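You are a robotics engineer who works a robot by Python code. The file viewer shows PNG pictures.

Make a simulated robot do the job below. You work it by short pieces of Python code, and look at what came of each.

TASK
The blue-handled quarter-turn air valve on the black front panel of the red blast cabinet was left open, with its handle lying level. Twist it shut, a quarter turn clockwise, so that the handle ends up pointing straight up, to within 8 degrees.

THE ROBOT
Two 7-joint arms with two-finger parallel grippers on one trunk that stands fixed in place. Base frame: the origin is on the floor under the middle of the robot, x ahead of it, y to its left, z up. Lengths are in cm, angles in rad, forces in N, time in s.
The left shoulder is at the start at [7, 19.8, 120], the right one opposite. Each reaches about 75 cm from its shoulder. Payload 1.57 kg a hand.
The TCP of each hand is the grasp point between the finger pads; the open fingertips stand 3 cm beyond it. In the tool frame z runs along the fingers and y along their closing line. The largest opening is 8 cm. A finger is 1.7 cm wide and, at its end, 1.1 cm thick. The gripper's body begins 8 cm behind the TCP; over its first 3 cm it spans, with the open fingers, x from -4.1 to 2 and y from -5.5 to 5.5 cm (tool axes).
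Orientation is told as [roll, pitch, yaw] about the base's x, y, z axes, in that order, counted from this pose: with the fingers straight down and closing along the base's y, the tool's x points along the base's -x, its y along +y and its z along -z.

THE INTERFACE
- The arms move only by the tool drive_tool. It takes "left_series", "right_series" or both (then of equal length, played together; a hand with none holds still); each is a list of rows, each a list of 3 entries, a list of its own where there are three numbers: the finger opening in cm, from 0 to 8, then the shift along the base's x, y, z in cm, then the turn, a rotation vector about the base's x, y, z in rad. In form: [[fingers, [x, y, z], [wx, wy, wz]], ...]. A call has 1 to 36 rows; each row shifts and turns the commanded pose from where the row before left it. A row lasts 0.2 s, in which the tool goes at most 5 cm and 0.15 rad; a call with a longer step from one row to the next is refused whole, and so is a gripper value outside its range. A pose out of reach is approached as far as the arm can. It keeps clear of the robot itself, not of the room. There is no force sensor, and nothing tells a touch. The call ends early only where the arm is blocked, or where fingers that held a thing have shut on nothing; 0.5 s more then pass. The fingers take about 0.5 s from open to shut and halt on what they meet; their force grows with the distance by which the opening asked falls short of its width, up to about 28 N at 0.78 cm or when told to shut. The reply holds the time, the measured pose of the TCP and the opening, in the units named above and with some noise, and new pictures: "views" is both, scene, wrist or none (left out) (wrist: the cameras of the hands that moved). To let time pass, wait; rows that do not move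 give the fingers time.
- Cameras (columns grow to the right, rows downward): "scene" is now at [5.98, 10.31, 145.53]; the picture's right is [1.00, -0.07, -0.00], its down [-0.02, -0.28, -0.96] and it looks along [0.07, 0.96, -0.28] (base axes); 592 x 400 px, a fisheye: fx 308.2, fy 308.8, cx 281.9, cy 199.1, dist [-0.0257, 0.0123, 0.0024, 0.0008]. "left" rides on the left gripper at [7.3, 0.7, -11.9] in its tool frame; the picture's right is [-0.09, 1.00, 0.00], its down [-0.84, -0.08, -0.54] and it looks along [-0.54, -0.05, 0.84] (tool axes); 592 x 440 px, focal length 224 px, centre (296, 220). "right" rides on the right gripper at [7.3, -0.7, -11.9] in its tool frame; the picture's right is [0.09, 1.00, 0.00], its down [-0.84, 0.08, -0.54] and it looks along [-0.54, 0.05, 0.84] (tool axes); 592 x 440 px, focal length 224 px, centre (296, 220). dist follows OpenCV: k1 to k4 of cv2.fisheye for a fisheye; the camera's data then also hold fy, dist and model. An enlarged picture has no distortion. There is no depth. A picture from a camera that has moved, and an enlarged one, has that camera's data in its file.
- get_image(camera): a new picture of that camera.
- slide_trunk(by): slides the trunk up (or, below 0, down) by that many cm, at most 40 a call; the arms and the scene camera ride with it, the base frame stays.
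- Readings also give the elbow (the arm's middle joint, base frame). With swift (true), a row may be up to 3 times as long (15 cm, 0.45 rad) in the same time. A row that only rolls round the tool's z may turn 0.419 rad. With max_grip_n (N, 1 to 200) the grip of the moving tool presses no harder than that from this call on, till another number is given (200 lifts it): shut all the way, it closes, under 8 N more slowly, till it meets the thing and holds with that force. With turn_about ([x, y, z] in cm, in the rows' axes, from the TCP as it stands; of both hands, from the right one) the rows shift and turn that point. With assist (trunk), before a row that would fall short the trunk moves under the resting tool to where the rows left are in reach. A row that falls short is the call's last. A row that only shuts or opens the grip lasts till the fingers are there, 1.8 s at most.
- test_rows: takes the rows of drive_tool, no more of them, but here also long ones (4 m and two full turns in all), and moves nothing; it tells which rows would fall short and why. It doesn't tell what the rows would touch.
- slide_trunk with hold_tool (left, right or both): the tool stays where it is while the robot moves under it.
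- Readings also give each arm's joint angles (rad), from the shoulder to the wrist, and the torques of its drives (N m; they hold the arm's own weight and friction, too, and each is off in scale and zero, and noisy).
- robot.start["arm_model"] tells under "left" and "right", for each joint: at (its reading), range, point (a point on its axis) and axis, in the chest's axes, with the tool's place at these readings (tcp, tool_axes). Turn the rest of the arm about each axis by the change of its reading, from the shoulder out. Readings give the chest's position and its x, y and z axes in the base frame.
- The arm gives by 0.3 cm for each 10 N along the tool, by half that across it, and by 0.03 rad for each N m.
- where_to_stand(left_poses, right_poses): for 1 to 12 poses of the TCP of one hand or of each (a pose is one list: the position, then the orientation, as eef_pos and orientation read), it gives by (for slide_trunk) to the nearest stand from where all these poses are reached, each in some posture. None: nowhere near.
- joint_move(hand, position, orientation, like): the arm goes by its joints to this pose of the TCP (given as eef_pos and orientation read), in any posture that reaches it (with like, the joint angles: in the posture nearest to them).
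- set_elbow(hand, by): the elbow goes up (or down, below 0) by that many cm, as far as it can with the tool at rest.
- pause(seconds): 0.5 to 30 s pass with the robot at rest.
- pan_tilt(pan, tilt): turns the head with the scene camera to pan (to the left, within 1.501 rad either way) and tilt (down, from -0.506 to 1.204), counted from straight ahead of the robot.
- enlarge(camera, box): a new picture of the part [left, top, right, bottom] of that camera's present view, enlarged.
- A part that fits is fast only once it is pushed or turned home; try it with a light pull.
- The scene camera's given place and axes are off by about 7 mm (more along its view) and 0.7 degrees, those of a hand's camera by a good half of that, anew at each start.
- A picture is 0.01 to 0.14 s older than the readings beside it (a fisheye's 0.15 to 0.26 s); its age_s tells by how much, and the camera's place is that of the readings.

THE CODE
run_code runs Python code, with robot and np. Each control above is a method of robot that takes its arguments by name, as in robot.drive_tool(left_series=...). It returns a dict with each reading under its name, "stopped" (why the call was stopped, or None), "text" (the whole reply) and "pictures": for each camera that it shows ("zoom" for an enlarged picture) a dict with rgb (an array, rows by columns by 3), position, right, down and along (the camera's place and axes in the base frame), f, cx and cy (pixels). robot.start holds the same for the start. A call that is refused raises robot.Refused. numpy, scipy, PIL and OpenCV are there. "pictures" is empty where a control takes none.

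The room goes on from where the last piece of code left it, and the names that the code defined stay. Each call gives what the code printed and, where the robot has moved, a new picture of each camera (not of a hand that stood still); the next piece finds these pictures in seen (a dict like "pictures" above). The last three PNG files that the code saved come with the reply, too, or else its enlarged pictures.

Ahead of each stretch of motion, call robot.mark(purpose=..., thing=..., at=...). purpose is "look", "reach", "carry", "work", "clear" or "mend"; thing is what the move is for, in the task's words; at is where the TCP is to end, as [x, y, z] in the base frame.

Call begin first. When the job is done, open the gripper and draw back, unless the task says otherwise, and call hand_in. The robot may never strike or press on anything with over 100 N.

Request:
begin()

```text
The code runs in /workdir/runs/start0.
clock: 0.0
left_eef_pos: [29.62, 40.7, 115.71]
left_orientation: [0.001, 0.002, 0.0]
left_finger_gap: 7.97
left_joint angles: [0.721, 2.171, -0.335, 2.143, 2.197, -1.693, 0.295]
left_joint torques: [1.94, 7.0, 4.47, -1.93, -0.63, -0.06, 0.11]
left_elbow: [-0.09, 41.01, 131.77]
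right_eef_pos: [38.48, 5.91, 119.26]
right_orientation: [-0.002, 0.001, -0.001]
right_finger_gap: 8.0
right_joint angles: [1.899, 0.134, -1.21, 1.59, 1.929, -1.948, 1.587]
right_joint torques: [10.0, 1.82, 5.31, -1.66, -0.63, -0.07, -0.04]
right_elbow: [30.44, -20.75, 128.96]
trunk travel left (down, up): [-77.3, 16.7]
chest position: [0.19, 0.17, 119.99]
chest axes: [[1.0, -0.0002, -0.0018], [0.0002, 1.0, -0.0015], [0.0018, 0.0015, 1.0]]
head pan, tilt: [1.499, 0.283]
at 0 s; pictures: scene, right, left
```

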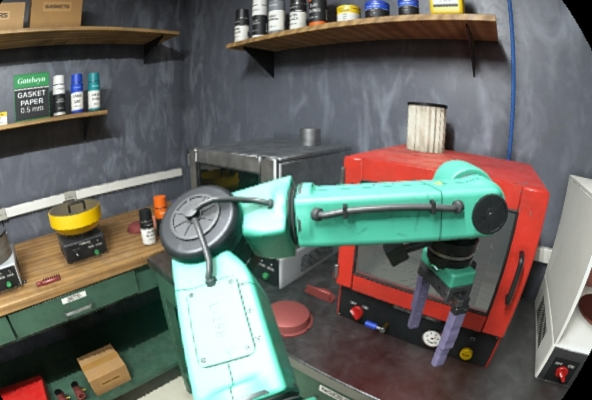

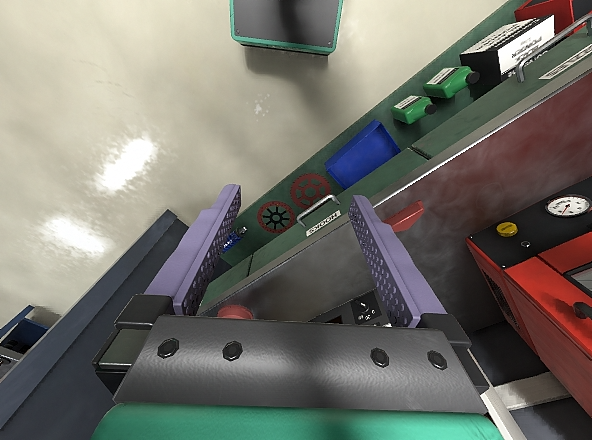

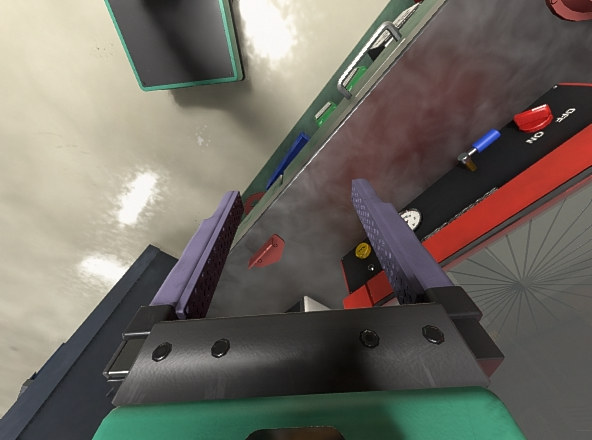

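```python
from PIL import Image
import json
print(robot.start.keys())
for k,v in robot.start['pictures'].items():
    print(k,{a:b for a,b in v.items() if a!='rgb'})
print(robot.start['arm_model'])
zs=robot.enlarge(camera='scene',box=[330,285,420,355])['pictures']['zoom']
zl=robot.enlarge(camera='left',box=[440,100,550,190])['pictures']['zoom']
zs2=robot.enlarge(camera='scene',box=[320,250,520,400])['pictures']['zoom']
for z in (zs,zl,zs2): print({a:b for a,b in z.items() if a!='rgb'}, z['rgb'].shape)
```

```text
dict_keys(['stopped', 'text', 'clock', 'left_eef_pos', 'left_orientation', 'left_finger_gap', 'left_joint angles', 'left_joint torques', 'left_elbow', 'right_eef_pos', 'right_orientation', 'right_finger_gap', 'right_joint angles', 'right_joint torques', 'right_elbow', 'trunk travel left (down, up)', 'chest position', 'chest axes', 'head pan, tilt', 'pictures', 'arm_model'])
scene {'position': array([  5.98,  10.31, 145.53]), 'right': array([ 0.9975, -0.071 , -0.0017]), 'down': array([-0.0215, -0.2793, -0.96  ]), 'along': array([ 0.0676,  0.9576, -0.2801]), 'f': 308.2, 'cx': 281.9, 'cy': 199.1, 'fy': 308.8, 'dist': array([-0.0257,  0.0123,  0.0024,  0.0008]), 'model': 'fisheye', 'age_s': 0.239}
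right {'position': array([ 31.36,   5.06, 131.41]), 'right': array([-0.0922,  0.9957, -0.0013]), 'down': array([0.8371, 0.0783, 0.5414]), 'along': array([ 0.5392,  0.0488, -0.8408]), 'f': 224.2, 'cx': 296.0, 'cy': 220.0, 'age_s': 0.118}
left {'position': array([ 22.4 ,  41.33, 127.73]), 'right': array([9.330e-02, 9.957e-01, 2.000e-04]), 'down': array([ 0.8373, -0.0786,  0.5411]), 'along': array([ 0.5388, -0.0504, -0.8409]), 'f': 224.2, 'cx': 296.0, 'cy': 220.0, 'age_s': 0.126}
{'left': {'at': [0.72047, 2.17189, -0.33598, 2.14309, 2.19789, -1.69227, 0.29566], 'range': [[-1.15192, 2.96706], [-0.40143, 2.56563], [-2.56563, 2.56563], [0.03491, 2.51327], [-2.86234, 2.86234], [-2.00713, 2.00713], [-3.00197, 3.00197]], 'point': [[6.79, 13.18, 0.06], [6.79, 19.66, 0.07], [3.98, 25.84, 3.26], [-0.09, 40.76, 11.87], [9.04, 40.32, 14.62], [29.12, 40.19, 17.03], [29.13, 40.21, 11.53]], 'axis': [[0.0, -1.0, -0.0015], [0.7503, -0.001, 0.6611], [0.3739, -0.8241, -0.4256], [0.2674, 0.5351, -0.8014], [-0.9491, 0.2901, -0.1229], [-0.2919, -0.9564, -0.0038], [-0.0028, -0.0031, 1.0]], 'slides': [False, False, False, False, False, False, False], 'tcp': [29.17, 40.25, -3.97], 'tool_axes': [[-1.0, 0.0005, -0.0028], [0.0005, 1.0, 0.0031], [0.0028, 0.0031, -1.0]]}, 'right': {'at': [1.89874, 0.13352, -1.20916, 1.58982, 1.92824, -1.94831, 1.58581], 'range': [[-1.15192, 2.96706], [-0.40143, 2.56563], [-2.56563, 2.56563], [0.03491, 2.51327], [-2.86234, 2.86234], [-2.00713, 2.00713], [-3.00197, 3.00197]], 'point': [[6.79, -13.53, 0.02], [6.79, -20.01, 0.01], [13.81, -21.01, 2.42], [30.22, -20.78, 9.07], [32.7, -12.62, 13.36], [38.16, 5.47, 20.56], [38.17, 5.48, 15.06]], 'axis': [[0.0, -1.0, -0.0015], [0.3238, 0.0014, -0.9461], [0.9377, -0.1336, 0.3207], [-0.3474, -0.3519, 0.8692], [-0.0145, 0.9288, 0.3703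], [0.9999, 0.0145, 0.0029], [0.0029, 0.0019, -1.0]], 'slides': [False, False, False, False, False, False, False], 'tcp': [38.22, 5.51, -0.44], 'tool_axes': [[-1.0, 0.0005, -0.0029], [0.0005, 1.0, 0.0019], [0.0029, 0.0019, -1.0]]}}
{'position': array([  5.98,  10.31, 145.53]), 'right': array([ 0.9975, -0.071 , -0.0017]), 'down': array([-0.0215, -0.2793, -0.96  ]), 'along': array([ 0.0676,  0.9576, -0.2801]), 'f': 1575.6, 'cx': -255.7, 'cy': -409.2, 'age_s': 0.239} (592, 592, 3)
{'position': array([ 22.4 ,  41.33, 127.73]), 'right': array([9.330e-02, 9.957e-01, 2.000e-04]), 'down': array([ 0.8373, -0.0786,  0.5411]), 'along': array([ 0.5388, -0.0504, -0.8409]), 'f': 1095.9, 'cx': -676.9, 'cy': 586.7, 'age_s': 0.126} (440, 592, 3)
{'position': array([  5.98,  10.31, 145.53]), 'right': array([ 0.9975, -0.071 , -0.0017]), 'down': array([-0.0215, -0.2793, -0.96  ]), 'along': array([ 0.0676,  0.9576, -0.2801]), 'f': 528.7, 'cx': -66.5, 'cy': -25.7, 'age_s': 0.239} (592, 592, 3)
at 0 s; pictures: 002_zoom.png, 003_zoom.png, 004_zoom.png
```

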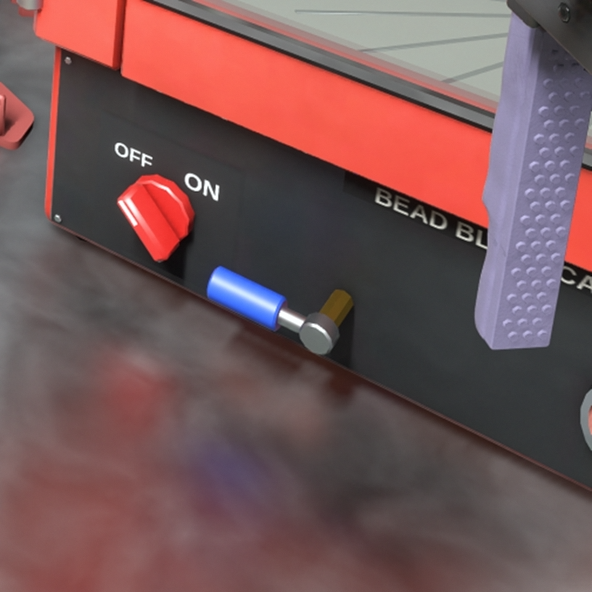

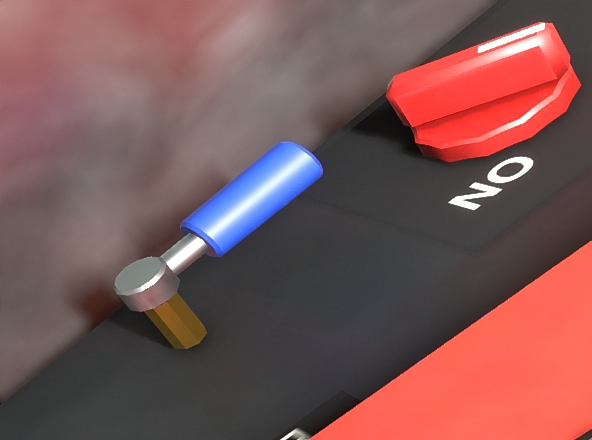

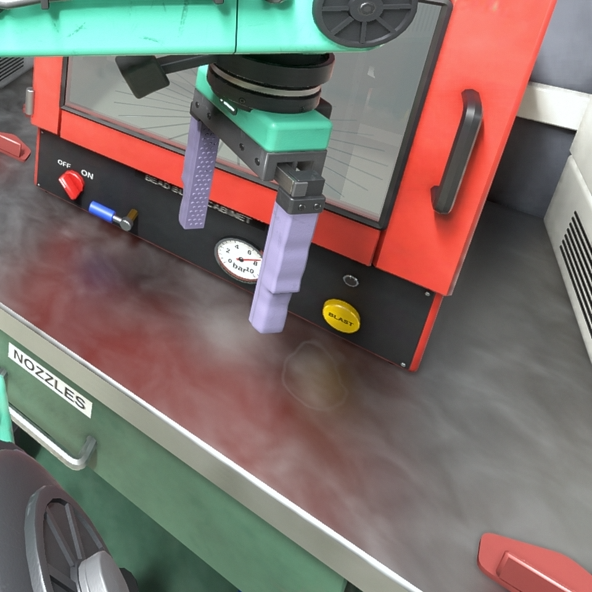

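```python
def ray(p,u,v):
    d=p['along']+p['right']*(u-p['cx'])/p['f']+p['down']*(v-p['cy'])/p.get('fy',p['f'])
    return np.array(p['position'],float),d/np.linalg.norm(d)
def tri(*rs):
    A=np.zeros((3,3));b=np.zeros(3)
    for o,d in rs:
        M=np.eye(3)-np.outer(d,d);A+=M;b+=M@o
    x=np.linalg.solve(A,b)
    return x,[round(float(np.linalg.norm(np.cross(x-o,d))),2) for o,d in rs]
def proj(p,X):
    d=np.array(X)-p['position'];z=d@p['along']
    return np.array([p['cx']+p['f']*(d@p['right'])/z,p['cy']+p.get('fy',p['f'])*(d@p['down'])/z])
np.set_printoptions(precision=3,suppress=True)
print('hub',tri(ray(zs,316,337),ray(zl,140,275)))
print('stem base',tri(ray(zs,343,299),ray(zl,190,337)))
print('blue start',tri(ray(zs,278,314),ray(zl,201,238)))
print('blue end',tri(ray(zs,216,283),ray(zl,303,159)))
zr=robot.enlarge(camera='right',box=[452,170,592,290])['pictures']['zoom']
zl2=robot.enlarge(camera='left',box=[330,190,440,300])['pictures']['zoom']
zl3=robot.enlarge(camera='left',box=[490,60,592,160])['pictures']['zoom']
```

```text
hub (array([34.158, 64.025, 96.125]), [0.01, 0.01])
stem base (array([36.142, 65.907, 96.349]), [0.01, 0.01])
blue start (array([33.21 , 65.567, 95.997]), [0.08, 0.08])
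blue end (array([31.286, 67.792, 95.842]), [0.1, 0.1])
at 0 s; pictures: 005_zoom.png, 006_zoom.png, 007_zoom.png
```

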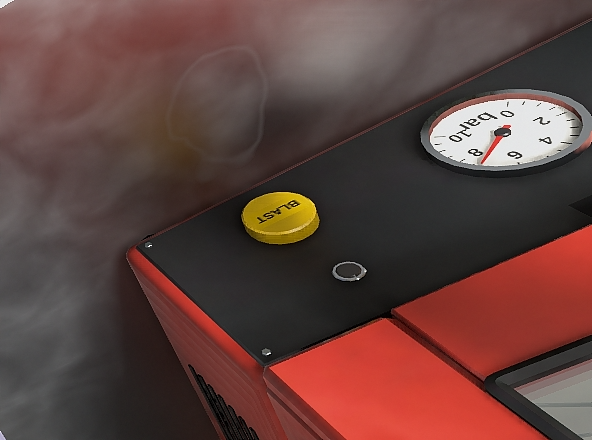

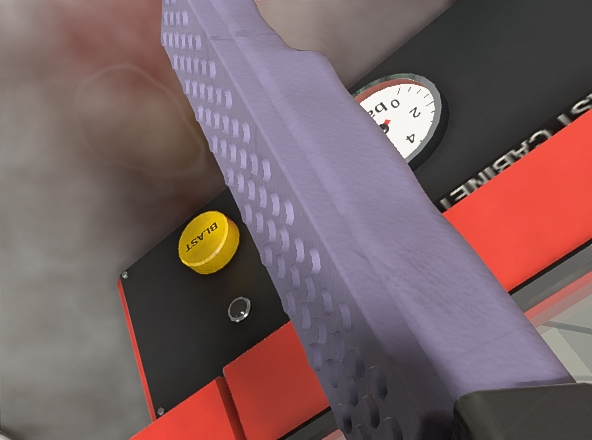

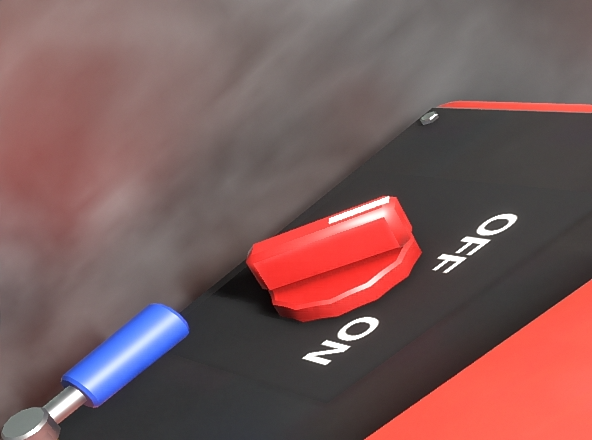

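```python
P={}
P['BRs']=tri(ray(zs2,403,364.5),ray(zl2,124.5,275),ray(zr,149,245))
P['BRs_sl']=tri(ray(zs2,403,364.5),ray(zl2,124.5,275))
P['BRs_lr']=tri(ray(zl2,124.5,275),ray(zr,149,245))
P['BRs_sr']=tri(ray(zs2,403,364.5),ray(zr,149,245))
P['TRs']=tri(ray(zs2,427.5,294),ray(zl2,161,412),ray(zr,266,352))
P['TRs_sl']=tri(ray(zs2,427.5,294),ray(zl2,161,412))
P['TRs_lr']=tri(ray(zl2,161,412),ray(zr,266,352))
P['blast']=tri(ray(zs2,340,318),ray(zl2,205,237),ray(zr,279,213))
P['lamp']=tri(ray(zs2,350.5,281),ray(zl2,239,309),ray(zr,349,271))
P['gauge']=tri(ray(zs2,240,260),ray(zr,502,132))
P['BLs']=tri(ray(zs,58,218),ray(zl3,429,118))
for k,v in P.items(): print(k,v)
d=P['BLs'][0]-P['BRs_sl'][0];print(d,np.degrees(np.arctan2(d[1],d[0])))
d=P['BLs'][0]-P['BRs'][0];print(d,np.degrees(np.arctan2(d[1],d[0])))
# direction of level lines from single cameras
def hdir(p,a,b,p2=None):
    n=np.cross(ray(p,*a)[1],ray(p2 or p,*b)[1]); d=np.cross(n,[0,0,1]); return np.degrees(np.arctan2(d[1],d[0]))%180
print(hdir(zl3,(429,118),(124.5,275),zl2), hdir(zs,(58,218),(403,364.5),zs2),hdir(zs,(68,60),(427.5,294),zs2))
print(hdir(zs2,(0,303),(421,592)))
def onz(r,z):
    o,d=r;return o+d*(z-o[2])/d[2]
sl=robot.start['pictures']['left'];sr=robot.start['pictures']['right']
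for z in (88,90,92):
    print(z,onz(ray(zs2,0,303),z),onz(ray(zs2,421,592),z),onz(ray(sl,447,0),z),onz(ray(sl,290,185),z),onz(ray(sr,592,70),z),onz(ray(sr,380,203),z))
```

```text
BRs (array([58.892, 48.815, 89.42 ]), [0.42, 0.4, 0.27])
BRs_sl (array([57.601, 48.349, 90.655]), [0.25, 0.25])
BRs_lr (array([58.981, 48.687, 89.202]), [0.26, 0.26])
BRs_sr (array([59.942, 49.927, 88.386]), [0.12, 0.12])
TRs (array([59.033, 48.908, 98.92 ]), [0.35, 0.34, 0.16])
TRs_sl (array([58.135, 48.583, 99.604]), [0.27, 0.27])
TRs_lr (array([59.067, 48.792, 98.768]), [0.19, 0.19])
blast (array([54.271, 52.476, 91.963]), [0.4, 0.43, 0.25])
lamp (array([54.892, 53.001, 96.557]), [0.38, 0.39, 0.2])
gauge (array([48.333, 61.449, 91.979]), [0.1, 0.1])
BLs (array([26.718, 76.399, 92.573]), [0.35, 0.35])
[-30.883  28.05    1.918] 137.75206595822524
[-32.173  27.583   3.153] 139.39217418314965
135.49674456129497 134.85744535265636 134.7449223770924
135.0299669409638
88 [17.766 61.141 88.   ] [45.429 33.507 88.   ] [16.029 61.527 88.   ] [39.814 38.549 88.   ] [26.222 52.298 88.   ] [53.066 25.523 88.   ]
90 [17.356 59.374 90.   ] [44.058 32.7   90.   ] [16.349 60.511 90.   ] [38.937 38.689 90.   ] [26.459 50.122 90.   ] [52.066 24.58  90.   ]
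92 [16.946 57.607 92.   ] [42.686 31.894 92.   ] [16.67  59.494 92.   ] [38.06  38.829 92.   ] [26.696 47.946 92.   ] [51.066 23.637 92.   ]
at 0 s; pictures: none, as the robot has not moved
```

```python
from scipy.optimize import least_squares
from scipy.spatial.transform import Rotation as Ro
# panel frame: origin at stem base; e = along panel to the left (seen from the front), m = out of the panel
names=['th','ox','oy','oz','sL','sR','zB','zT','hub','hd','b0','b1','bs','bz','bm','ls','lz','gs','gz','gm','em','ez']
x0=dict(th=np.radians(135),ox=38.2,oy=69.6,oz=91.5,sL=15,sR=-29,zB=-2,zT=7,hub=3.2,hd=2.7,b0=2,b1=6,bs=-23,bz=0,bm=1,ls=-23,lz=5,gs=-12,gz=2,gm=.5,em=20,ez=-4)
def pts(q):
    e=np.array([np.cos(q['th']),np.sin(q['th']),0]);m=np.array([-e[1],e[0],0]);k=np.array([0,0,1.]);o=np.array([q['ox'],q['oy'],q['oz']])
    F=lambda s,z,d:o+e*s+k*z+m*d
    return dict(base=o,hub=F(0,0,q['hub']),b0=F(q['b0'],0,q['hd']),b1=F(q['b1'],0,q['hd']),BL=F(q['sL'],q['zB'],.1),TL=F(q['sL'],q['zT'],.1),BR=F(q['sR'],q['zB'],.1),TR=F(q['sR'],q['zT'],.1),blast=F(q['bs'],q['bz'],q['bm']),lamp=F(q['ls'],q['lz'],.2),gauge=F(q['gs'],q['gz'],q['gm']),edge=F(0,q['ez'],q['em'])),e,m
obs=[('s',zs,'hub',316,337),('l',zl,'hub',140,275),('s',zs,'base',343,299),('l',zl,'base',190,337),('s',zs,'b0',278,314),('l',zl,'b0',201,238),('s',zs,'b1',216,283),('l',zl,'b1',303,159),
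('s',zs2,'BR',403,364.5),('l',zl2,'BR',124.5,275),('r',zr,'BR',149,245),('s',zs2,'TR',427.5,294),('l',zl2,'TR',161,412),('r',zr,'TR',266,352),
('s',zs2,'blast',340,318),('l',zl2,'blast',205,237),('r',zr,'blast',279,213),('s',zs2,'lamp',350.5,281),('l',zl2,'lamp',239,309),('r',zr,'lamp',349,271),('s',zs2,'gauge',240,260),('r',zr,'gauge',502,132),('l',zl2,'gauge',384,129),
('s',zs,'BL',58,218),('l',zl3,'BL',429,118),('s',zs,'TL',68,60)]
def fit(obs,x0,extra=None):
    def res(x):
        q=dict(zip(names,x));c=x[len(names):].reshape(3,6);P,e,m=pts(q);r=[]
        for cam,p,n,u,v in obs:
            i='slr'.index(cam)
            Rm=np.array([p['right'],p['down'],p['along']])
            d=Ro.from_rotvec(c[i,3:]).apply(Rm@(P[n]-p['position'])-c[i,:3])
            r+=[(p['cx']+p['f']*d[0]/d[2]-u)/1.5,(p['cy']+p['f']*d[1]/d[2]-v)/1.5]
        for i,s in enumerate((1,.55,.55)):
            r+=list(c[i,:3]/(.5*s))+list(c[i,3:]/(np.radians(.5)*s))
        return np.array(r)
    s=least_squares(res,np.r_[[x0[n] for n in names],np.zeros(18)])
    sd=np.sqrt(np.diag(np.linalg.pinv(s.jac.T@s.jac)))
    return s,sd
s,sd=fit(obs,x0)
q=dict(zip(names,s.x))
for n,a,b in zip(names,s.x,sd):print(n,round(a,3),round(b,3))
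print(s.x[len(names):].reshape(3,6));print(s.fun.round(1))
print(pts(q))
z1=robot.enlarge(camera='scene',box=[250,130,592,400])['pictures']['zoom']
z2=robot.enlarge(camera='scene',box=[460,330,520,390])['pictures']['zoom']
```

```text
code4:27: RuntimeWarning: invalid value encountered in sqrt
  sd=np.sqrt(np.diag(np.linalg.pinv(s.jac.T@s.jac)))
th 2.362 0.005
ox 38.205 0.299
oy 69.56 0.569
oz 92.185 0.5
sL 14.888 0.196
sR -29.289 0.336
zB -3.119 0.082
zT 6.572 0.108
hub 3.293 0.082
hd 2.877 0.072
b0 1.888 0.047
b1 5.064 0.073
bs -23.398 0.279
bz -0.465 0.157
bm 0.859 0.152
ls -23.467 0.28
lz 4.264 0.102
gs -13.257 0.172
gz 0.416 0.181
gm 0.064 0.172
em 566.379 nan
ez -451.075 0.0
[[-0.056  0.15   0.016  0.008  0.001  0.001]
 [ 0.068  0.163  0.042 -0.001 -0.004 -0.003]
 [-0.032 -0.131 -0.075 -0.002 -0.     0.002]]
[-0.3  1.   0.2  0.6 -0.2  0.   0.4  0.1  0.6 -0.1  0.8  0.6 -1.1 -0.5
 -1.2 -0.4  0.1  0.   0.4 -0.  -0.2 -0.1 -0.  -0.3 -0.2 -0.4 -0.1  0.4
 -0.1 -0.2  0.   0.3 -0.1 -0.3  0.1 -0.2 -0.6 -0.1  0.3 -0.1  0.5 -0.4
 -0.  -0.1  0.  -0.2  0.2  0.1  0.1 -0.4  0.6 -0.  -0.1  0.3  0.   0.9
  0.1  0.1  0.2  0.6  0.2 -0.2 -0.8 -0.7 -0.1 -0.5 -0.3 -0.4 -0.   0.5]
({'base': array([38.205, 69.56 , 92.185]), 'hub': array([35.89 , 67.219, 92.185]), 'b0': array([34.839, 68.842, 92.185]), 'b1': array([32.581, 71.075, 92.185]), 'BL': array([27.548, 79.958, 89.066]), 'TL': array([27.548, 79.958, 98.757]), 'BR': array([58.961, 48.895, 89.066]), 'TR': array([58.961, 48.895, 98.757]), 'blast': array([54.239, 52.498, 91.72 ]), 'lamp': array([54.751, 52.918, 96.449]), 'gauge': array([47.587, 60.193, 92.601]), 'edge': array([-360.03 , -333.173, -358.89 ])}, array([-0.711,  0.703,  0.   ]), array([-0.703, -0.711,  0.   ]))
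at 0 s; pictures: 008_zoom.png, 009_zoom.png
```

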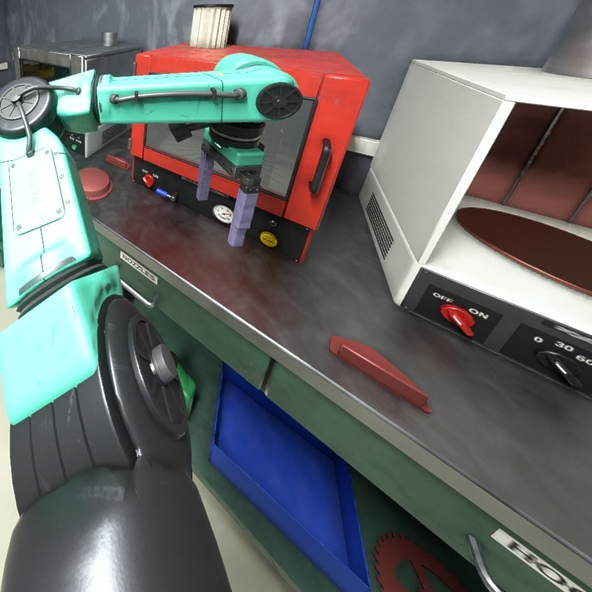

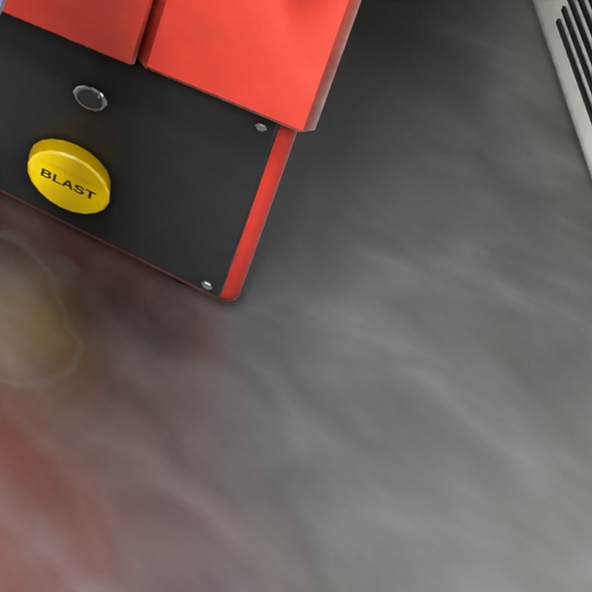

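```python
Pp,e,m=pts(q);K=np.array([0,0,1.]);base=Pp['base'];H=base+m*q['hd']
R0=np.diag([-1.,1,-1])
def Rof(o): return Ro.from_euler('xyz',o).as_matrix()@R0
def oof(R): return Ro.from_matrix(R@R0.T).as_euler('xyz')
def grasp(H,e,m,al,be,r=3.6,back=1.7):
    al,be=np.radians([al,be]);w=m*np.cos(al)+K*np.sin(al)
    z=-(w*np.cos(be)+e*np.sin(be));x=e*np.cos(be)-w*np.sin(be);y=np.cross(z,x)
    return H+e*r-z*back,np.c_[x,y,z]
am=robot.start['arm_model']['left'];ch=np.array(robot.start['chest position']);CA=np.array(robot.start['chest axes']).T
def fk(j):
    R=np.eye(3);t=np.zeros(3);ps=[]
    for a,p,ax,v in zip(am['at'],am['point'],am['axis'],j):
        p=np.array(p);ps.append(ch+CA@(R@p+t));Q=Ro.from_rotvec(np.array(ax)*(v-a)).as_matrix();t=t+R@(p-Q@p);R=R@Q
    return ch+CA@(R@am['tcp']+t),CA@R@np.array(am['tool_axes']).T,ps
lo,hi=np.array(am['range']).T
def ik(p,R,j0):
    f=lambda j:np.r_[fk(j)[0]-p,30*Ro.from_matrix(fk(j)[1]@R.T).as_rotvec(),.3*(j-j0)]
    return least_squares(f,j0,bounds=(lo,hi)).x
p0=np.array(robot.start['left_eef_pos']);Rs=Rof(robot.start['left_orientation']);j0=np.array(robot.start['left_joint angles'])
for al,be in((22,0),(22,12),(22,22)):
    pg,Rg=grasp(H,e,m,al,be);pre=pg-Rg[:,2]*7
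    rv=Ro.from_matrix(Rg@Rs.T).as_rotvec()
    poses=[(p0+(pre-p0)*t,Ro.from_rotvec(rv*t).as_matrix()@Rs) for t in np.linspace(0,1,9)]+[(pg,Rg)]
    for a in np.radians(np.arange(15,91,15)):
        Q=Ro.from_rotvec(-m*a).as_matrix();poses.append((H+Q@(pg-H),Q@Rg))
    rows=[[3.6,list(b[0]-a[0]),list(Ro.from_matrix(b[1]@a[1].T).as_rotvec())] for a,b in zip(poses,poses[1:])]
    print(al,be,pg,pre,rv,np.linalg.norm(rv));print(robot.test_rows(left_series=rows)['text'])
    j=j0
    for p,R in poses:
        j=ik(p,R,j);f=fk(j);print(j.round(2),f[2][3].round(0),f[2][5].round(0),round(np.linalg.norm(f[0]-p),2))
```

```text
22 0 [32.514 68.925 92.822] [27.95  64.31  95.444] [ 1.122 -0.463 -0.686] 1.3937103116133933
every row is in reach
[ 0.71  2.16 -0.34  2.13  2.19 -1.69  0.29] [  0.  41. 132.] [ 30.  41. 137.] 0.0
[ 0.78  2.24 -0.52  2.25  2.01 -1.53  0.17] [ -2.  40. 132.] [ 28.  41. 134.] 0.0
[ 0.82  2.33 -0.71  2.36  1.8  -1.33  0.09] [ -3.  39. 132.] [ 26.  41. 131.] 0.0
[ 0.84  2.41 -0.92  2.45  1.52 -1.11  0.07] [ -5.  38. 133.] [ 24.  42. 127.] 0.0
[ 0.85  2.44 -1.18  2.49  1.13 -0.91  0.13] [ -5.  38. 132.] [ 22.  42. 123.] 0.0
[ 0.94  2.41 -1.49  2.44  0.65 -0.78  0.23] [ -6.  39. 130.] [ 20.  44. 118.] 0.0
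[ 1.12  2.36 -1.81  2.29  0.19 -0.67  0.32] [ -7.  39. 126.] [ 18.  45. 114.] 0.0
[ 1.41  2.34 -2.11  2.07 -0.24 -0.54  0.41] [ -9.  39. 121.] [ 16.  48. 109.] 0.0
[ 1.88  2.45 -2.35  1.79 -0.66 -0.31  0.4 ] [-10.  37. 113.] [ 14.  50. 103.] 0.01
[ 2.18  2.28 -2.51  1.45 -0.69 -0.23  0.42] [ -4.  40. 110.] [ 19.  55. 101.] 0.0
[ 2.02  2.16 -2.52  1.53 -0.59 -0.45  0.25] [ -3.  41. 113.] [ 20.  53. 101.] 0.0
[ 1.93  2.07 -2.53  1.59 -0.51 -0.66  0.06] [ -2.  43. 114.] [ 22.  52. 101.] 0.0
[ 1.88  1.97 -2.57  1.62 -0.48 -0.85 -0.12] [ -0.  43. 115.] [ 24.  50. 101.] 0.0
[ 1.75  1.83 -2.57  1.62 -0.43 -1.04 -0.23] [  2.  44. 117.] [ 25.  49. 100.] 0.0
[ 1.63  1.7  -2.57  1.59 -0.39 -1.2  -0.36] [  5.  45. 118.] [27. 47. 98.] 0.0
[ 1.53  1.57 -2.57  1.54 -0.35 -1.34 -0.48] [  8.  45. 118.] [27. 47. 96.] 0.0
22 12 [32.287 69.198 92.808] [26.788 65.707 95.373] [ 1.054 -0.641 -0.807] 1.474410657683607
every row is in reach
[ 0.71  2.16 -0.34  2.13  2.19 -1.69  0.29] [  0.  41. 132.] [ 30.  41. 137.] 0.0
[ 0.81  2.26 -0.55  2.26  2.02 -1.51  0.14] [ -2.  40. 132.] [ 28.  41. 134.] 0.0
[ 0.88  2.37 -0.76  2.37  1.81 -1.28  0.02] [ -4.  39. 132.] [ 25.  42. 131.] 0.0
[ 0.91  2.45 -1.    2.45  1.54 -1.03 -0.04] [ -6.  37. 132.] [ 23.  43. 127.] 0.0
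[ 0.96  2.49 -1.29  2.47  1.16 -0.79 -0.04] [ -8.  37. 131.] [ 20.  44. 123.] 0.0
[ 1.12  2.48 -1.62  2.4   0.73 -0.62 -0.03] [ -9.  37. 128.] [ 17.  46. 118.] 0.0
[ 1.39  2.47 -1.94  2.24  0.37 -0.46 -0.08] [-11.  37. 122.] [ 15.  49. 113.] 0.0
[ 1.71  2.51 -2.17  2.02  0.15 -0.26 -0.23] [-11.  36. 116.] [ 12.  52. 108.] 0.0
[ 2.    2.55 -2.31  1.75  0.06  0.01 -0.45] [-10.  35. 110.] [ 10.  55. 103.] 0.0
[ 2.26  2.35 -2.48  1.46  0.11  0.02 -0.49] [ -4.  39. 108.] [ 16.  59. 101.] 0.0
[ 2.22  2.34 -2.45  1.55 -0.03 -0.16 -0.56] [ -5.  39. 109.] [ 18.  57. 102.] 0.0
[ 2.17  2.3  -2.46  1.62 -0.15 -0.35 -0.62] [ -4.  40. 110.] [ 20.  55. 104.] 0.0
[ 2.13  2.23 -2.49  1.67 -0.25 -0.54 -0.69] [ -4.  41. 111.] [ 22.  53. 104.] 0.0
[ 2.1   2.14 -2.54  1.69 -0.32 -0.73 -0.77] [ -2.  42. 112.] [ 24.  51. 104.] 0.0
[ 1.93  1.96 -2.57  1.69 -0.34 -0.93 -0.76] [  0.  44. 115.] [ 26.  49. 102.] 0.0
[ 1.77  1.78 -2.57  1.67 -0.31 -1.13 -0.79] [  4.  45. 117.] [ 28.  47. 100.] 0.0
22 22 [32.142 69.454 92.776] [26.046 67.019 95.207] [ 0.991 -0.788 -0.906] 1.5567837096427541
every row is in reach
[ 0.71  2.16 -0.34  2.13  2.19 -1.69  0.29] [  0.  41. 132.] [ 30.  41. 137.] 0.0
[ 0.84  2.27 -0.57  2.26  2.02 -1.49  0.11] [ -3.  40. 132.] [ 27.  42. 134.] 0.0
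[ 0.92  2.39 -0.81  2.37  1.82 -1.24 -0.04] [ -5.  38. 132.] [ 24.  43. 131.] 0.0
[ 0.97  2.48 -1.06  2.44  1.57 -0.97 -0.15] [ -7.  37. 131.] [ 21.  44. 127.] 0.0
[ 1.03  2.53 -1.35  2.44  1.25 -0.71 -0.22] [ -9.  36. 130.] [ 18.  46. 122.] 0.0
[ 1.19  2.51 -1.66  2.35  0.91 -0.49 -0.29] [-10.  37. 127.] [ 15.  49. 118.] 0.0
[ 1.41  2.5  -1.92  2.18  0.7  -0.28 -0.44] [-11.  37. 122.] [ 12.  52. 113.] 0.0
[ 1.58  2.46 -2.11  1.95  0.64 -0.01 -0.63] [-11.  37. 118.] [ 10.  56. 108.] 0.0
[ 1.71  2.35 -2.29  1.62  0.64  0.34 -0.76] [ -9.  39. 116.] [  8.  60. 103.] 0.0
[ 1.96  2.13 -2.49  1.39  0.74  0.32 -0.81] [ -3.  42. 114.] [ 14.  62. 100.] 0.0
[ 1.97  2.2  -2.38  1.53  0.55  0.05 -0.92] [ -4.  41. 113.] [ 16.  60. 103.] 0.0
[ 1.99  2.23 -2.34  1.63  0.35 -0.19 -0.98] [ -5.  41. 113.] [ 18.  58. 105.] 0.0
[ 1.99  2.2  -2.34  1.7   0.17 -0.41 -1.01] [ -4.  41. 113.] [ 20.  56. 106.] 0.0
[ 1.97  2.14 -2.37  1.75  0.03 -0.62 -1.04] [ -3.  42. 114.] [ 23.  53. 107.] 0.0
[ 1.94  2.04 -2.43  1.76 -0.07 -0.82 -1.07] [ -1.  43. 115.] [ 26.  50. 106.] 0.0
[ 1.91  1.9  -2.51  1.75 -0.13 -1.02 -1.11] [  2.  44. 116.] [ 28.  48. 104.] 0.0
at 0 s; pictures: scene
```

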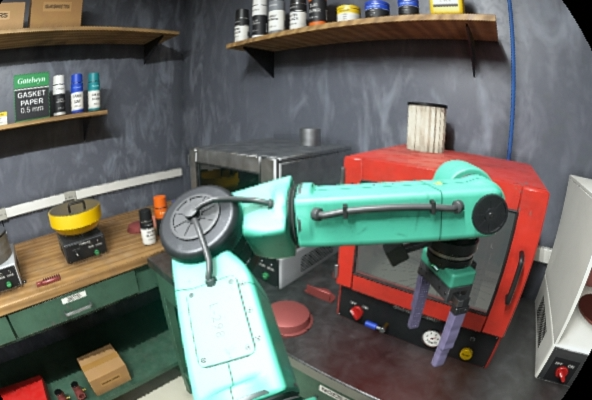

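```python
AL,BE=24,5
pg,Rg=grasp(H,e,m,AL,BE);pre=pg-Rg[:,2]*7
def ease(n):
    t=np.linspace(0,1,n+1);return 3*t**2-2*t**3
def mkrows(poses,g):
    g=np.broadcast_to(g,(len(poses)-1,))
    return [[float(gg),(b[0]-a[0]).tolist(),Ro.from_matrix(b[1]@a[1].T).as_rotvec().tolist()] for gg,a,b in zip(g,poses,poses[1:])]
def line(pa,Ra,pb,Rb,n):
    rv=Ro.from_matrix(Rb@Ra.T).as_rotvec()
    return [(pa+(pb-pa)*t,Ro.from_rotvec(rv*t).as_matrix()@Ra) for t in ease(n)]
rows=mkrows(line(p0,Rs,pre,Rg,16),8+(3.8-8)*ease(16)[1:])
t=robot.test_rows(left_series=rows)['text'];print(t)
if 'every row' in t:
    robot.mark(purpose='reach',thing='blue handle of the air valve',at=pre.tolist())
    r=robot.drive_tool(left_series=rows);print(r['text']);cmd=(pre,Rg);print(pre,oof(Rg))
```

```text
every row is in reach
clock: 4.3
left_eef_pos: [27.31, 64.76, 95.93]
left_orientation: [1.149, -0.035, -0.86]
left_finger_gap: 3.79
left_joint angles: [1.902, 2.519, -2.295, 1.81, -0.387, -0.162, 0.079]
left_joint torques: [-1.71, -3.16, 5.6, 1.9, -0.14, -0.01, 0.11]
left_elbow: [-10.43, 36.2, 112.16]
right_eef_pos: [38.48, 5.91, 119.25]
right_orientation: [-0.002, 0.003, -0.001]
right_finger_gap: 8.0
right_joint angles: [1.897, 0.133, -1.21, 1.587, 1.929, -1.95, 1.583]
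right_joint torques: [9.93, 1.89, 5.31, -1.37, -0.62, -0.06, -0.03]
right_elbow: [30.39, -20.61, 129.1]
left joints allow a turn about the tool's z of: [4.712, -3.316]
trunk travel left (down, up): [-77.3, 16.7]
chest position: [0.13, 0.14, 120.04]
chest axes: [[1.0, 0.0, -0.0011], [0.0, 1.0, -0.0017], [0.0011, 0.0017, 1.0]]
head pan, tilt: [1.499, 0.283]
[27.516 64.949 95.71 ] [ 1.153 -0.035 -0.86 ]
at 4 s; pictures: scene, left
```

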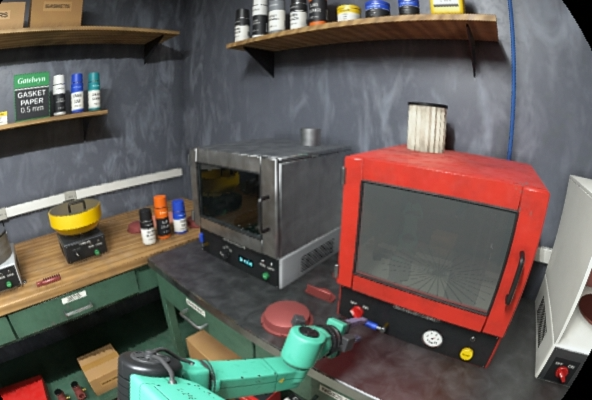

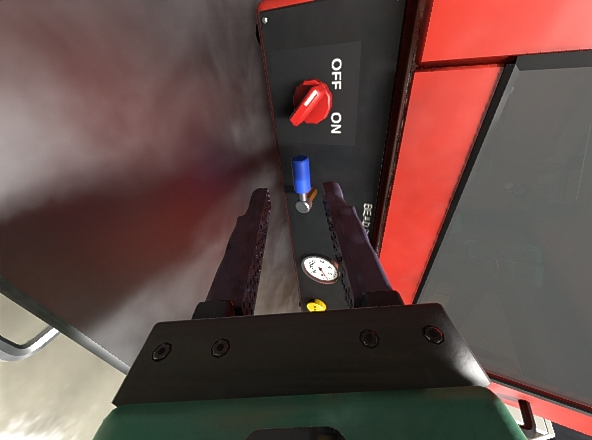

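```python
a1=robot.enlarge(camera='left',box=[250,145,358,225])['pictures']['zoom']
a2=robot.enlarge(camera='left',box=[240,0,420,134])['pictures']['zoom']
a3=robot.enlarge(camera='left',box=[265,240,373,320])['pictures']['zoom']
for n in ('base','hub','b0','b1'):print(n,proj(a1,Pp[n]))
print(proj(a2,Pp['BL']),proj(a3,Pp['gauge']),proj(a3,Pp['blast']))
print({a:b for a,b in a1.items() if a!='rgb'})
```

```text
base [322.598 215.303]
hub [259.726 298.714]
b0 [259.454 199.36 ]
b1 [242.268  29.1  ]
[66.414 38.633] [282.371 128.094] [259.986 350.608]
{'position': array([ 14.62,  63.52, 101.06]), 'right': array([0.349, 0.22 , 0.911]), 'down': array([ 0.143, -0.973,  0.179]), 'along': array([ 0.926,  0.068, -0.371]), 'f': 1228.8, 'cx': 252.1, 'cy': 411.9, 'age_s': 0.106}
at 4 s; pictures: 017_zoom.png, 018_zoom.png, 019_zoom.png
```

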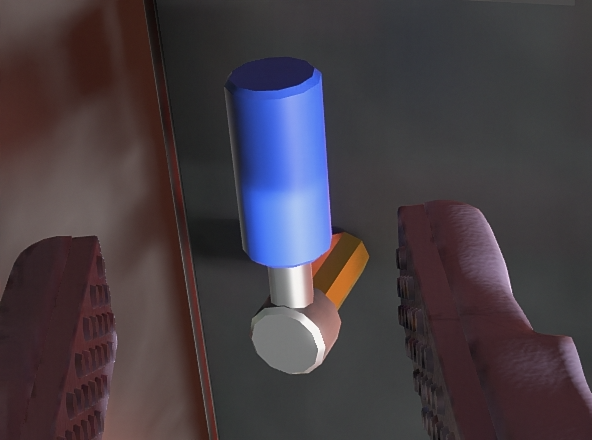

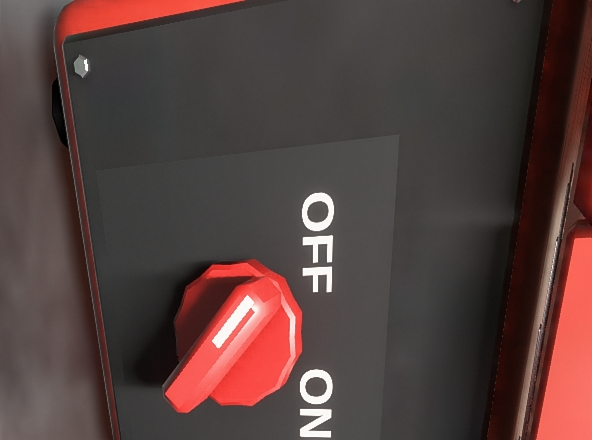

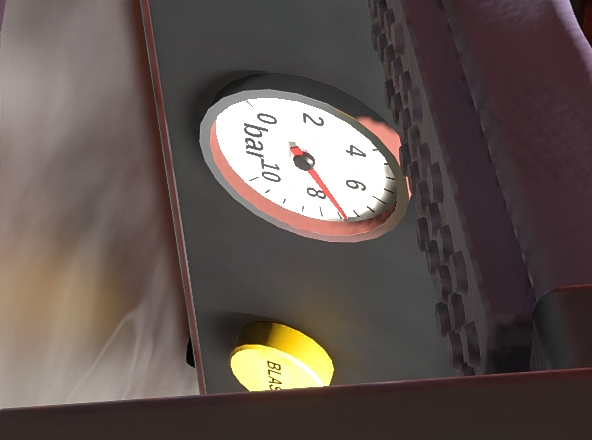

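```python
obs2=obs+[('l',a1,'hub',285,342),('l',a1,'base',346,254),('l',a1,'b1',272,74),('l',a1,'b0',286.5,241),('l',a2,'BL',81,66),('l',a3,'gauge',304,161),('l',a3,'blast',276,378)]
s,sd=fit(obs2,{**q,'em':20,'ez':-4})
q2=dict(zip(names,s.x))
for n,a,b in zip(names,s.x,sd):print(n,round(a,3),round(b,3))
cc=s.x[len(names):].reshape(3,6);print(cc);print(s.fun.round(1))
print(pts(q2))
# check the hand camera against own fingertips
pc=np.array(r['left_eef_pos']);Rc=Rof(r['left_orientation'])
def projc(p,X,i=1):
    Rm=np.array([p['right'],p['down'],p['along']]);d=Ro.from_rotvec(cc[i,3:]).apply(Rm@(X-p['position'])-cc[i,:3])
    return np.array([p['cx']+p['f']*d[0]/d[2],p['cy']+p['f']*d[1]/d[2]])
for y in(-1.9,1.9):
    for x in (.6,.85):
        X=pc+Rc@[x,y,3];print(proj(a1,X),projc(a1,X))
a4=robot.enlarge(camera='scene',box=[320,280,410,370])['pictures']['zoom']
for y in(-1.9,1.9):
    for x in (-.75,.75):
        X=pc+Rc@[x,y,3];print(proj(a4,X),projc(a4,X,0))
```

```text
th 2.362 0.004
ox 37.87 0.184
oy 68.634 0.115
oz 92.806 0.179
sL 14.636 0.088
sR -28.757 0.14
zB -3.118 0.045
zT 6.442 0.068
hub 3.252 0.051
hd 2.811 0.047
b0 1.873 0.031
b1 4.983 0.037
bs -22.958 0.124
bz -0.471 0.072
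bm 0.853 0.092
ls -23.027 0.126
lz 4.18 0.074
gs -12.997 0.093
gz 0.487 0.054
gm 0.125 0.072
em 638.735 0.0
ez 170.458 nan
[[ 0.117  0.309  0.303  0.009  0.001  0.001]
 [-0.254  0.111  0.032 -0.001 -0.002 -0.003]
 [ 0.015 -0.242 -0.158 -0.004 -0.002  0.003]]
[-0.2  1.1 -0.2  0.6 -0.  -0.   0.3  0.3  0.6 -0.4  1.2  0.6 -1.  -0.7
 -0.9 -0.3 -0.1  0.2  0.4 -0.2 -0.4 -0.2 -0.1 -0.2 -0.3 -0.2  0.   0.2
 -0.3 -0.2  0.   0.3 -0.2 -0.3 -0.  -0.2 -0.6 -0.   0.3 -0.2  0.4 -0.6
  0.2  0.1  0.1  0.1  0.1  0.5 -0.1 -1.1  0.6  0.   0.2 -0.1  0.1 -0.5
 -0.4  0.1 -0.1  0.2  0.6  0.1 -0.4  0.1  0.   0.   0.2  0.6  0.6  1.
  0.1  0.1 -0.9  0.4  0.1 -0.2 -0.4 -0.7  0.1 -0.9 -0.6 -0.8 -0.5  0.6]
({'base': array([37.87 , 68.634, 92.806]), 'hub': array([35.585, 66.32 , 92.806]), 'b0': array([34.562, 67.951, 92.806]), 'b1': array([32.35 , 70.137, 92.806]), 'BL': array([27.389, 78.849, 89.688]), 'TL': array([27.389, 78.849, 99.248]), 'BR': array([58.256, 48.351, 89.688]), 'TR': array([58.256, 48.351, 99.248]), 'blast': array([53.601, 51.891, 92.336]), 'lamp': array([54.11 , 52.307, 96.987]), 'gauge': array([47.028, 59.41 , 93.293]), 'edge': array([-411.064, -385.723,  263.265])}, array([-0.711,  0.703,  0.   ]), array([-0.703, -0.711,  0.   ]))
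[104.643 236.794] [120.801 229.448]
[101.595 219.138] [117.848 211.69 ]
[396.346 211.6  ] [413.186 203.17 ]
[395.764 193.513] [412.71  184.979]
[247.959 339.622] [245.486 320.135]
[219.531 323.495] [217.12  304.087]
[268.628 259.851] [266.468 240.714]
[239.961 244.938] [237.845 225.868]
at 4 s; pictures: 020_zoom.png
```

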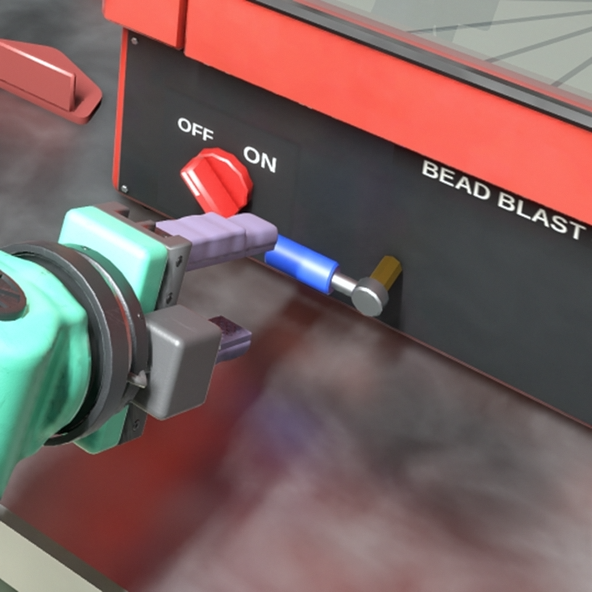

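```python
def fit2(obs,x0):
    def res(x):
        q=dict(zip(names,x));c=x[len(names):len(names)+18].reshape(3,6);dl=x[len(names)+18:];P,e,m=pts(q);r=[q['em']-20,q['ez']+4]
        def pr(cam,p,X):
            i='slr'.index(cam);ci=c[i]+(dl if (cam=='l' and p['position'][2]>120) else 0)
            Rm=np.array([p['right'],p['down'],p['along']])
            d=Ro.from_rotvec(ci[3:]).apply(Rm@(X-p['position'])-ci[:3])
            return np.array([p['cx']+p['f']*d[0]/d[2],p['cy']+p['f']*d[1]/d[2]])
        for cam,p,n,u,v in obs: r+=list((pr(cam,p,P[n])-[u,v])/1.5)
        r+=list((pr('l',a1,pc+Rc@[.72,-1.9,3])-[97,237])/[4,8])+list((pr('l',a1,pc+Rc@[.72,1.9,3])-[399,207])/[4,8])
        r+=list((pr('s',a4,pc+Rc@[-.75,-1.9,3])-[251,331])/3)+list((pr('s',a4,pc+Rc@[.75,-1.9,3])-[221,316])/3)
        for i,s in enumerate((1,.55,.55)):
            r+=list(c[i,:3]/(.5*s))+list(c[i,3:]/(np.radians(.5)*s))
        r+=list(dl[:3]/.15)+list(dl[3:]/.003)
        return np.array(r)
    return least_squares(res,np.r_[[x0[n] for n in names],np.zeros(24)])
s=fit2(obs2,{**q2,'em':20,'ez':-4});q3=dict(zip(names,s.x));cc=s.x[len(names):len(names)+18].reshape(3,6)
print({k:round(v,2) for k,v in q3.items()});print(s.x[len(names):].reshape(4,6));print(s.fun.round(1))
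Pp,e,m=pts(q3);print(Pp,e,m);H=Pp['base']+m*q3['hd']
pg,Rg=grasp(H,e,m,AL,BE,r=3.5,back=1.8);print(H,pg,Rc.T@(pg-pc))
for g in(3.8,3.4,1.5):
    C=np.array([pg+Rg@[x,y,3] for x in(-.85,.85) for y in(-g/2-1.1,g/2+1.1)])
    print(g,(C-Pp['base'])@m,C[:,2])
print('handle dia',98/a1['f']*((Pp['b1']-a1['position'])@a1['along']))
for i in range(3):
    t=robot.get_image(camera='left');print(t.get('left_eef_pos'),t['pictures']['left']['position'])
```

```text
{'th': np.float64(2.36), 'ox': np.float64(37.74), 'oy': np.float64(68.84), 'oz': np.float64(93.07), 'sL': np.float64(14.59), 'sR': np.float64(-28.69), 'zB': np.float64(-3.09), 'zT': np.float64(6.43), 'hub': np.float64(3.24), 'hd': np.float64(2.81), 'b0': np.float64(1.87), 'b1': np.float64(4.96), 'bs': np.float64(-22.9), 'bz': np.float64(-0.5), 'bm': np.float64(0.82), 'ls': np.float64(-22.97), 'lz': np.float64(4.16), 'gs': np.float64(-12.95), 'gz': np.float64(0.47), 'gm': np.float64(0.11), 'em': np.float64(20.0), 'ez': np.float64(-4.0)}
[[ 0.014  0.101  0.605  0.008 -0.     0.   ]
 [-0.02  -0.08  -0.068 -0.001 -0.002 -0.005]
 [ 0.186 -0.246 -0.245 -0.003 -0.005  0.003]
 [-0.033  0.103 -0.075  0.001 -0.001 -0.   ]]
[ 0.   0.  -0.2  1.3 -0.1  0.6  0.   0.1  0.3  0.3  0.7 -0.2  1.3  0.6
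 -0.9 -0.5 -0.9 -0.2  0.1  0.1  0.2 -0.1 -0.3 -0.2 -0.1 -0.3 -0.3 -0.1
  0.2  0.2 -0.3 -0.2  0.1  0.2 -0.3 -0.3  0.  -0.2 -0.7  0.   0.4 -0.3
  0.4 -0.6  0.1  0.3  0.2 -0.1  0.3  0.6 -0.3 -0.9  0.6  0.3  0.3 -0.1
  0.1 -0.5 -0.5  0.  -0.   0.2  0.6 -0.2 -0.3  0.2  0.1  0.   1.2 -0.
 -1.5  0.4 -0.7 -0.8 -0.2 -1.2  0.   0.2  1.2  1.  -0.   0.  -0.1 -0.3
 -0.2 -0.2 -0.5 -1.1  0.7 -0.9 -0.9 -0.7 -1.1  0.7 -0.2  0.7 -0.5  0.3
 -0.4 -0. ]
{'base': array([37.745, 68.84 , 93.069]), 'hub': array([35.461, 66.535, 93.069]), 'b0': array([34.444, 68.161, 93.069]), 'b1': array([32.244, 70.342, 93.069]), 'BL': array([27.311, 79.037, 89.974]), 'TL': array([27.311, 79.037, 99.494]), 'BR': array([58.055, 48.577, 89.974]), 'TR': array([58.055, 48.577, 99.494]), 'blast': array([53.437, 52.14 , 92.568]), 'lamp': array([53.924, 52.529, 97.232]), 'gauge': array([46.866, 59.642, 93.539]), 'edge': array([23.668, 54.633, 89.069])} [-0.71   0.704  0.   ] [-0.704 -0.71   0.   ]
[35.771 66.847 93.069] [32.02  68.258 93.798] [-0.347  0.438  6.217]
3.8 [3.001 0.561 2.866 0.425] [89.872 95.353 89.812 95.293]
3.4 [2.92  0.642 2.784 0.507] [90.055 95.17  89.994 95.11 ]
1.5 [2.533 1.028 2.398 0.893] [90.922 94.303 90.862 94.242]
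handle dia 1.5751844043572274
None [ 14.62  63.52 101.06]
None [ 14.62  63.52 101.06]
None [ 14.62  63.52 101.06]
at 4 s; pictures: none, as the robot has not moved
```

```python
pg,Rg2=grasp(H,e,m,AL,BE,r=3.5,back=1.85)
rows=mkrows(line(pc,cmd[1],pg,Rg2,7),3.3)
robot.mark(purpose='reach',thing='blue handle of the air valve',at=pg.tolist())
r=robot.drive_tool(left_series=rows);print(r['text']);print(pg,oof(Rg2))
b1=robot.enlarge(camera='left',box=[230,160,370,264])['pictures']['zoom']
b2=robot.enlarge(camera='scene',box=[335,295,405,365])['pictures']['zoom']
for n in ('base','hub','b0','b1'):print(n,projc(b1,Pp[n]))
```

```text
clock: 5.9
left_eef_pos: [31.94, 68.33, 93.72]
left_orientation: [1.149, -0.035, -0.86]
left_finger_gap: 3.31
left_joint angles: [2.117, 2.33, -2.429, 1.546, -0.367, -0.143, 0.079]
left_joint torques: [-0.51, -6.73, 5.54, 1.91, -0.11, -0.14, 0.12]
left_elbow: [-5.54, 39.21, 110.2]
right_eef_pos: [38.49, 5.91, 119.25]
right_orientation: [-0.002, 0.003, -0.001]
right_finger_gap: 8.0
right_joint angles: [1.899, 0.134, -1.21, 1.588, 1.929, -1.95, 1.585]
right_joint torques: [9.98, 2.13, 5.4, -1.64, -0.62, -0.08, -0.03]
right_elbow: [30.39, -20.61, 129.1]
left joints allow a turn about the tool's z of: [4.189, -4.014]
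trunk travel left (down, up): [-77.3, 16.7]
chest position: [0.17, 0.17, 120.04]
chest axes: [[1.0, 0.0, -0.0015], [0.0, 1.0, -0.0019], [0.0015, 0.0019, 1.0]]
head pan, tilt: [1.499, 0.283]
[31.985 68.228 93.818] [ 1.153 -0.035 -0.861]
base [345.089 253.578]
hub [283.466 358.187]
b0 [283.631 264.752]
b1 [265.399 109.177]
at 6 s; pictures: scene, left, 025_zoom.png, 026_zoom.png
```

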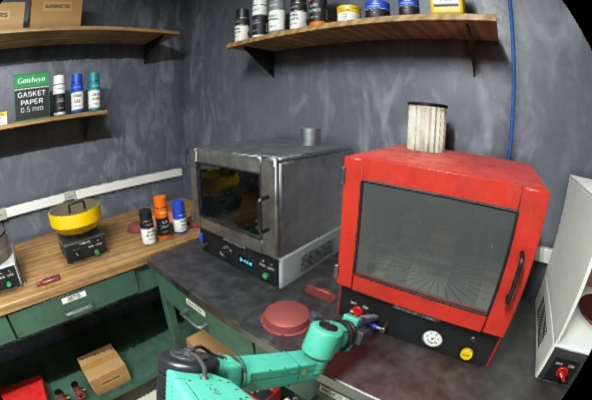

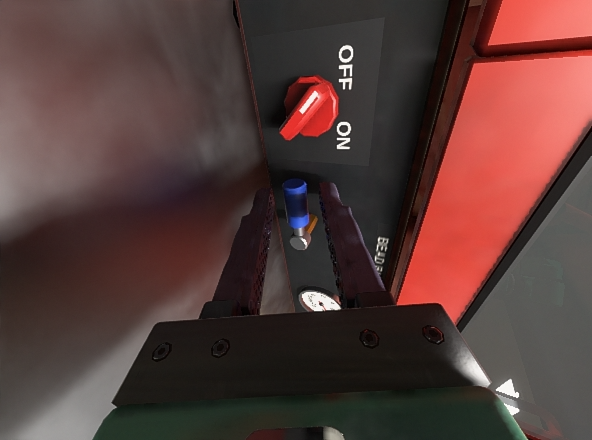

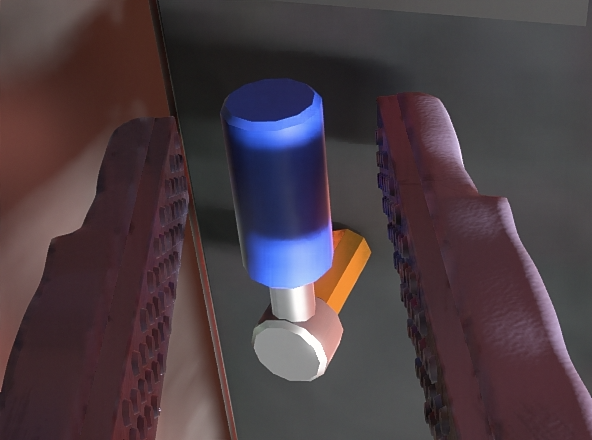

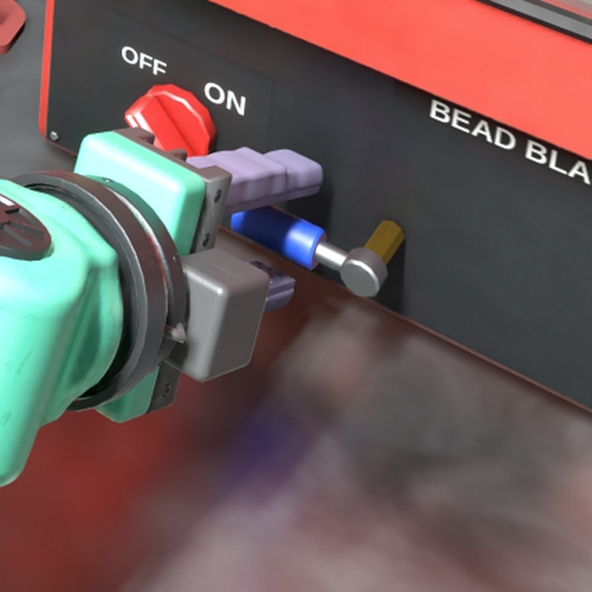

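```python
pm=np.array(r['left_eef_pos'])
off=H-pm+0.07*b1['right']-0.10*b1['down']
Q=Ro.from_rotvec(-m*np.pi/2).as_matrix();pend=pm+off-Q@off
robot.mark(purpose='work',thing='blue handle of the air valve',at=pend.tolist())
r=robot.drive_tool(left_series=[[0,[0,0,0],[0,0,0]]])
print(r['left_finger_gap'],r['left_eef_pos'],r['left_orientation'],r['left_joint torques'],r['stopped'])
if 1.1<r['left_finger_gap']<1.9:
    rows=[[0,[0,0,0],(-m*d*np.pi/2).tolist()] for d in np.diff(ease(17))]
    r=robot.drive_tool(left_series=rows,turn_about=off.tolist());print(r['text']);print(pend,oof(Q@Rg2))
    c1=robot.enlarge(camera='left',box=[230,160,370,264])['pictures']['zoom']
    c2=robot.enlarge(camera='scene',box=[345,285,425,365])['pictures']['zoom']
```

```text
1.57 [31.9, 68.31, 93.73] [1.153, -0.039, -0.861] [-0.03, -6.94, 6.32, 1.9, -0.12, -0.16, 0.19] None
clock: 10.4
left_eef_pos: [35.07, 65.21, 96.77]
left_orientation: [0.024, 1.478, -1.906]
left_finger_gap: 1.56
left_joint angles: [1.243, 1.674, -2.183, 1.689, -0.298, -1.318, -0.621]
left_joint torques: [3.2, 6.73, 5.59, -0.95, -0.89, -1.56, 0.03]
left_elbow: [6.2, 45.03, 118.58]
right_eef_pos: [38.52, 5.95, 119.24]
right_orientation: [-0.002, 0.003, -0.001]
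right_finger_gap: 8.0
right_joint angles: [1.897, 0.136, -1.21, 1.593, 1.929, -1.948, 1.587]
right_joint torques: [9.77, 2.02, 5.45, -1.66, -0.63, -0.07, -0.03]
right_elbow: [30.44, -20.85, 129.03]
left joints allow a turn about the tool's z of: [2.269, -3.665]
trunk travel left (down, up): [-77.3, 16.7]
chest position: [0.22, 0.3, 120.06]
chest axes: [[1.0, 0.0, -0.0023], [-0.0001, 1.0, -0.0024], [0.0023, 0.0024, 1.0]]
head pan, tilt: [1.499, 0.283]
[34.993 65.305 96.806] [ 0.     1.484 -1.933]
at 10 s; pictures: scene, left, 030_zoom.png, 031_zoom.png
```

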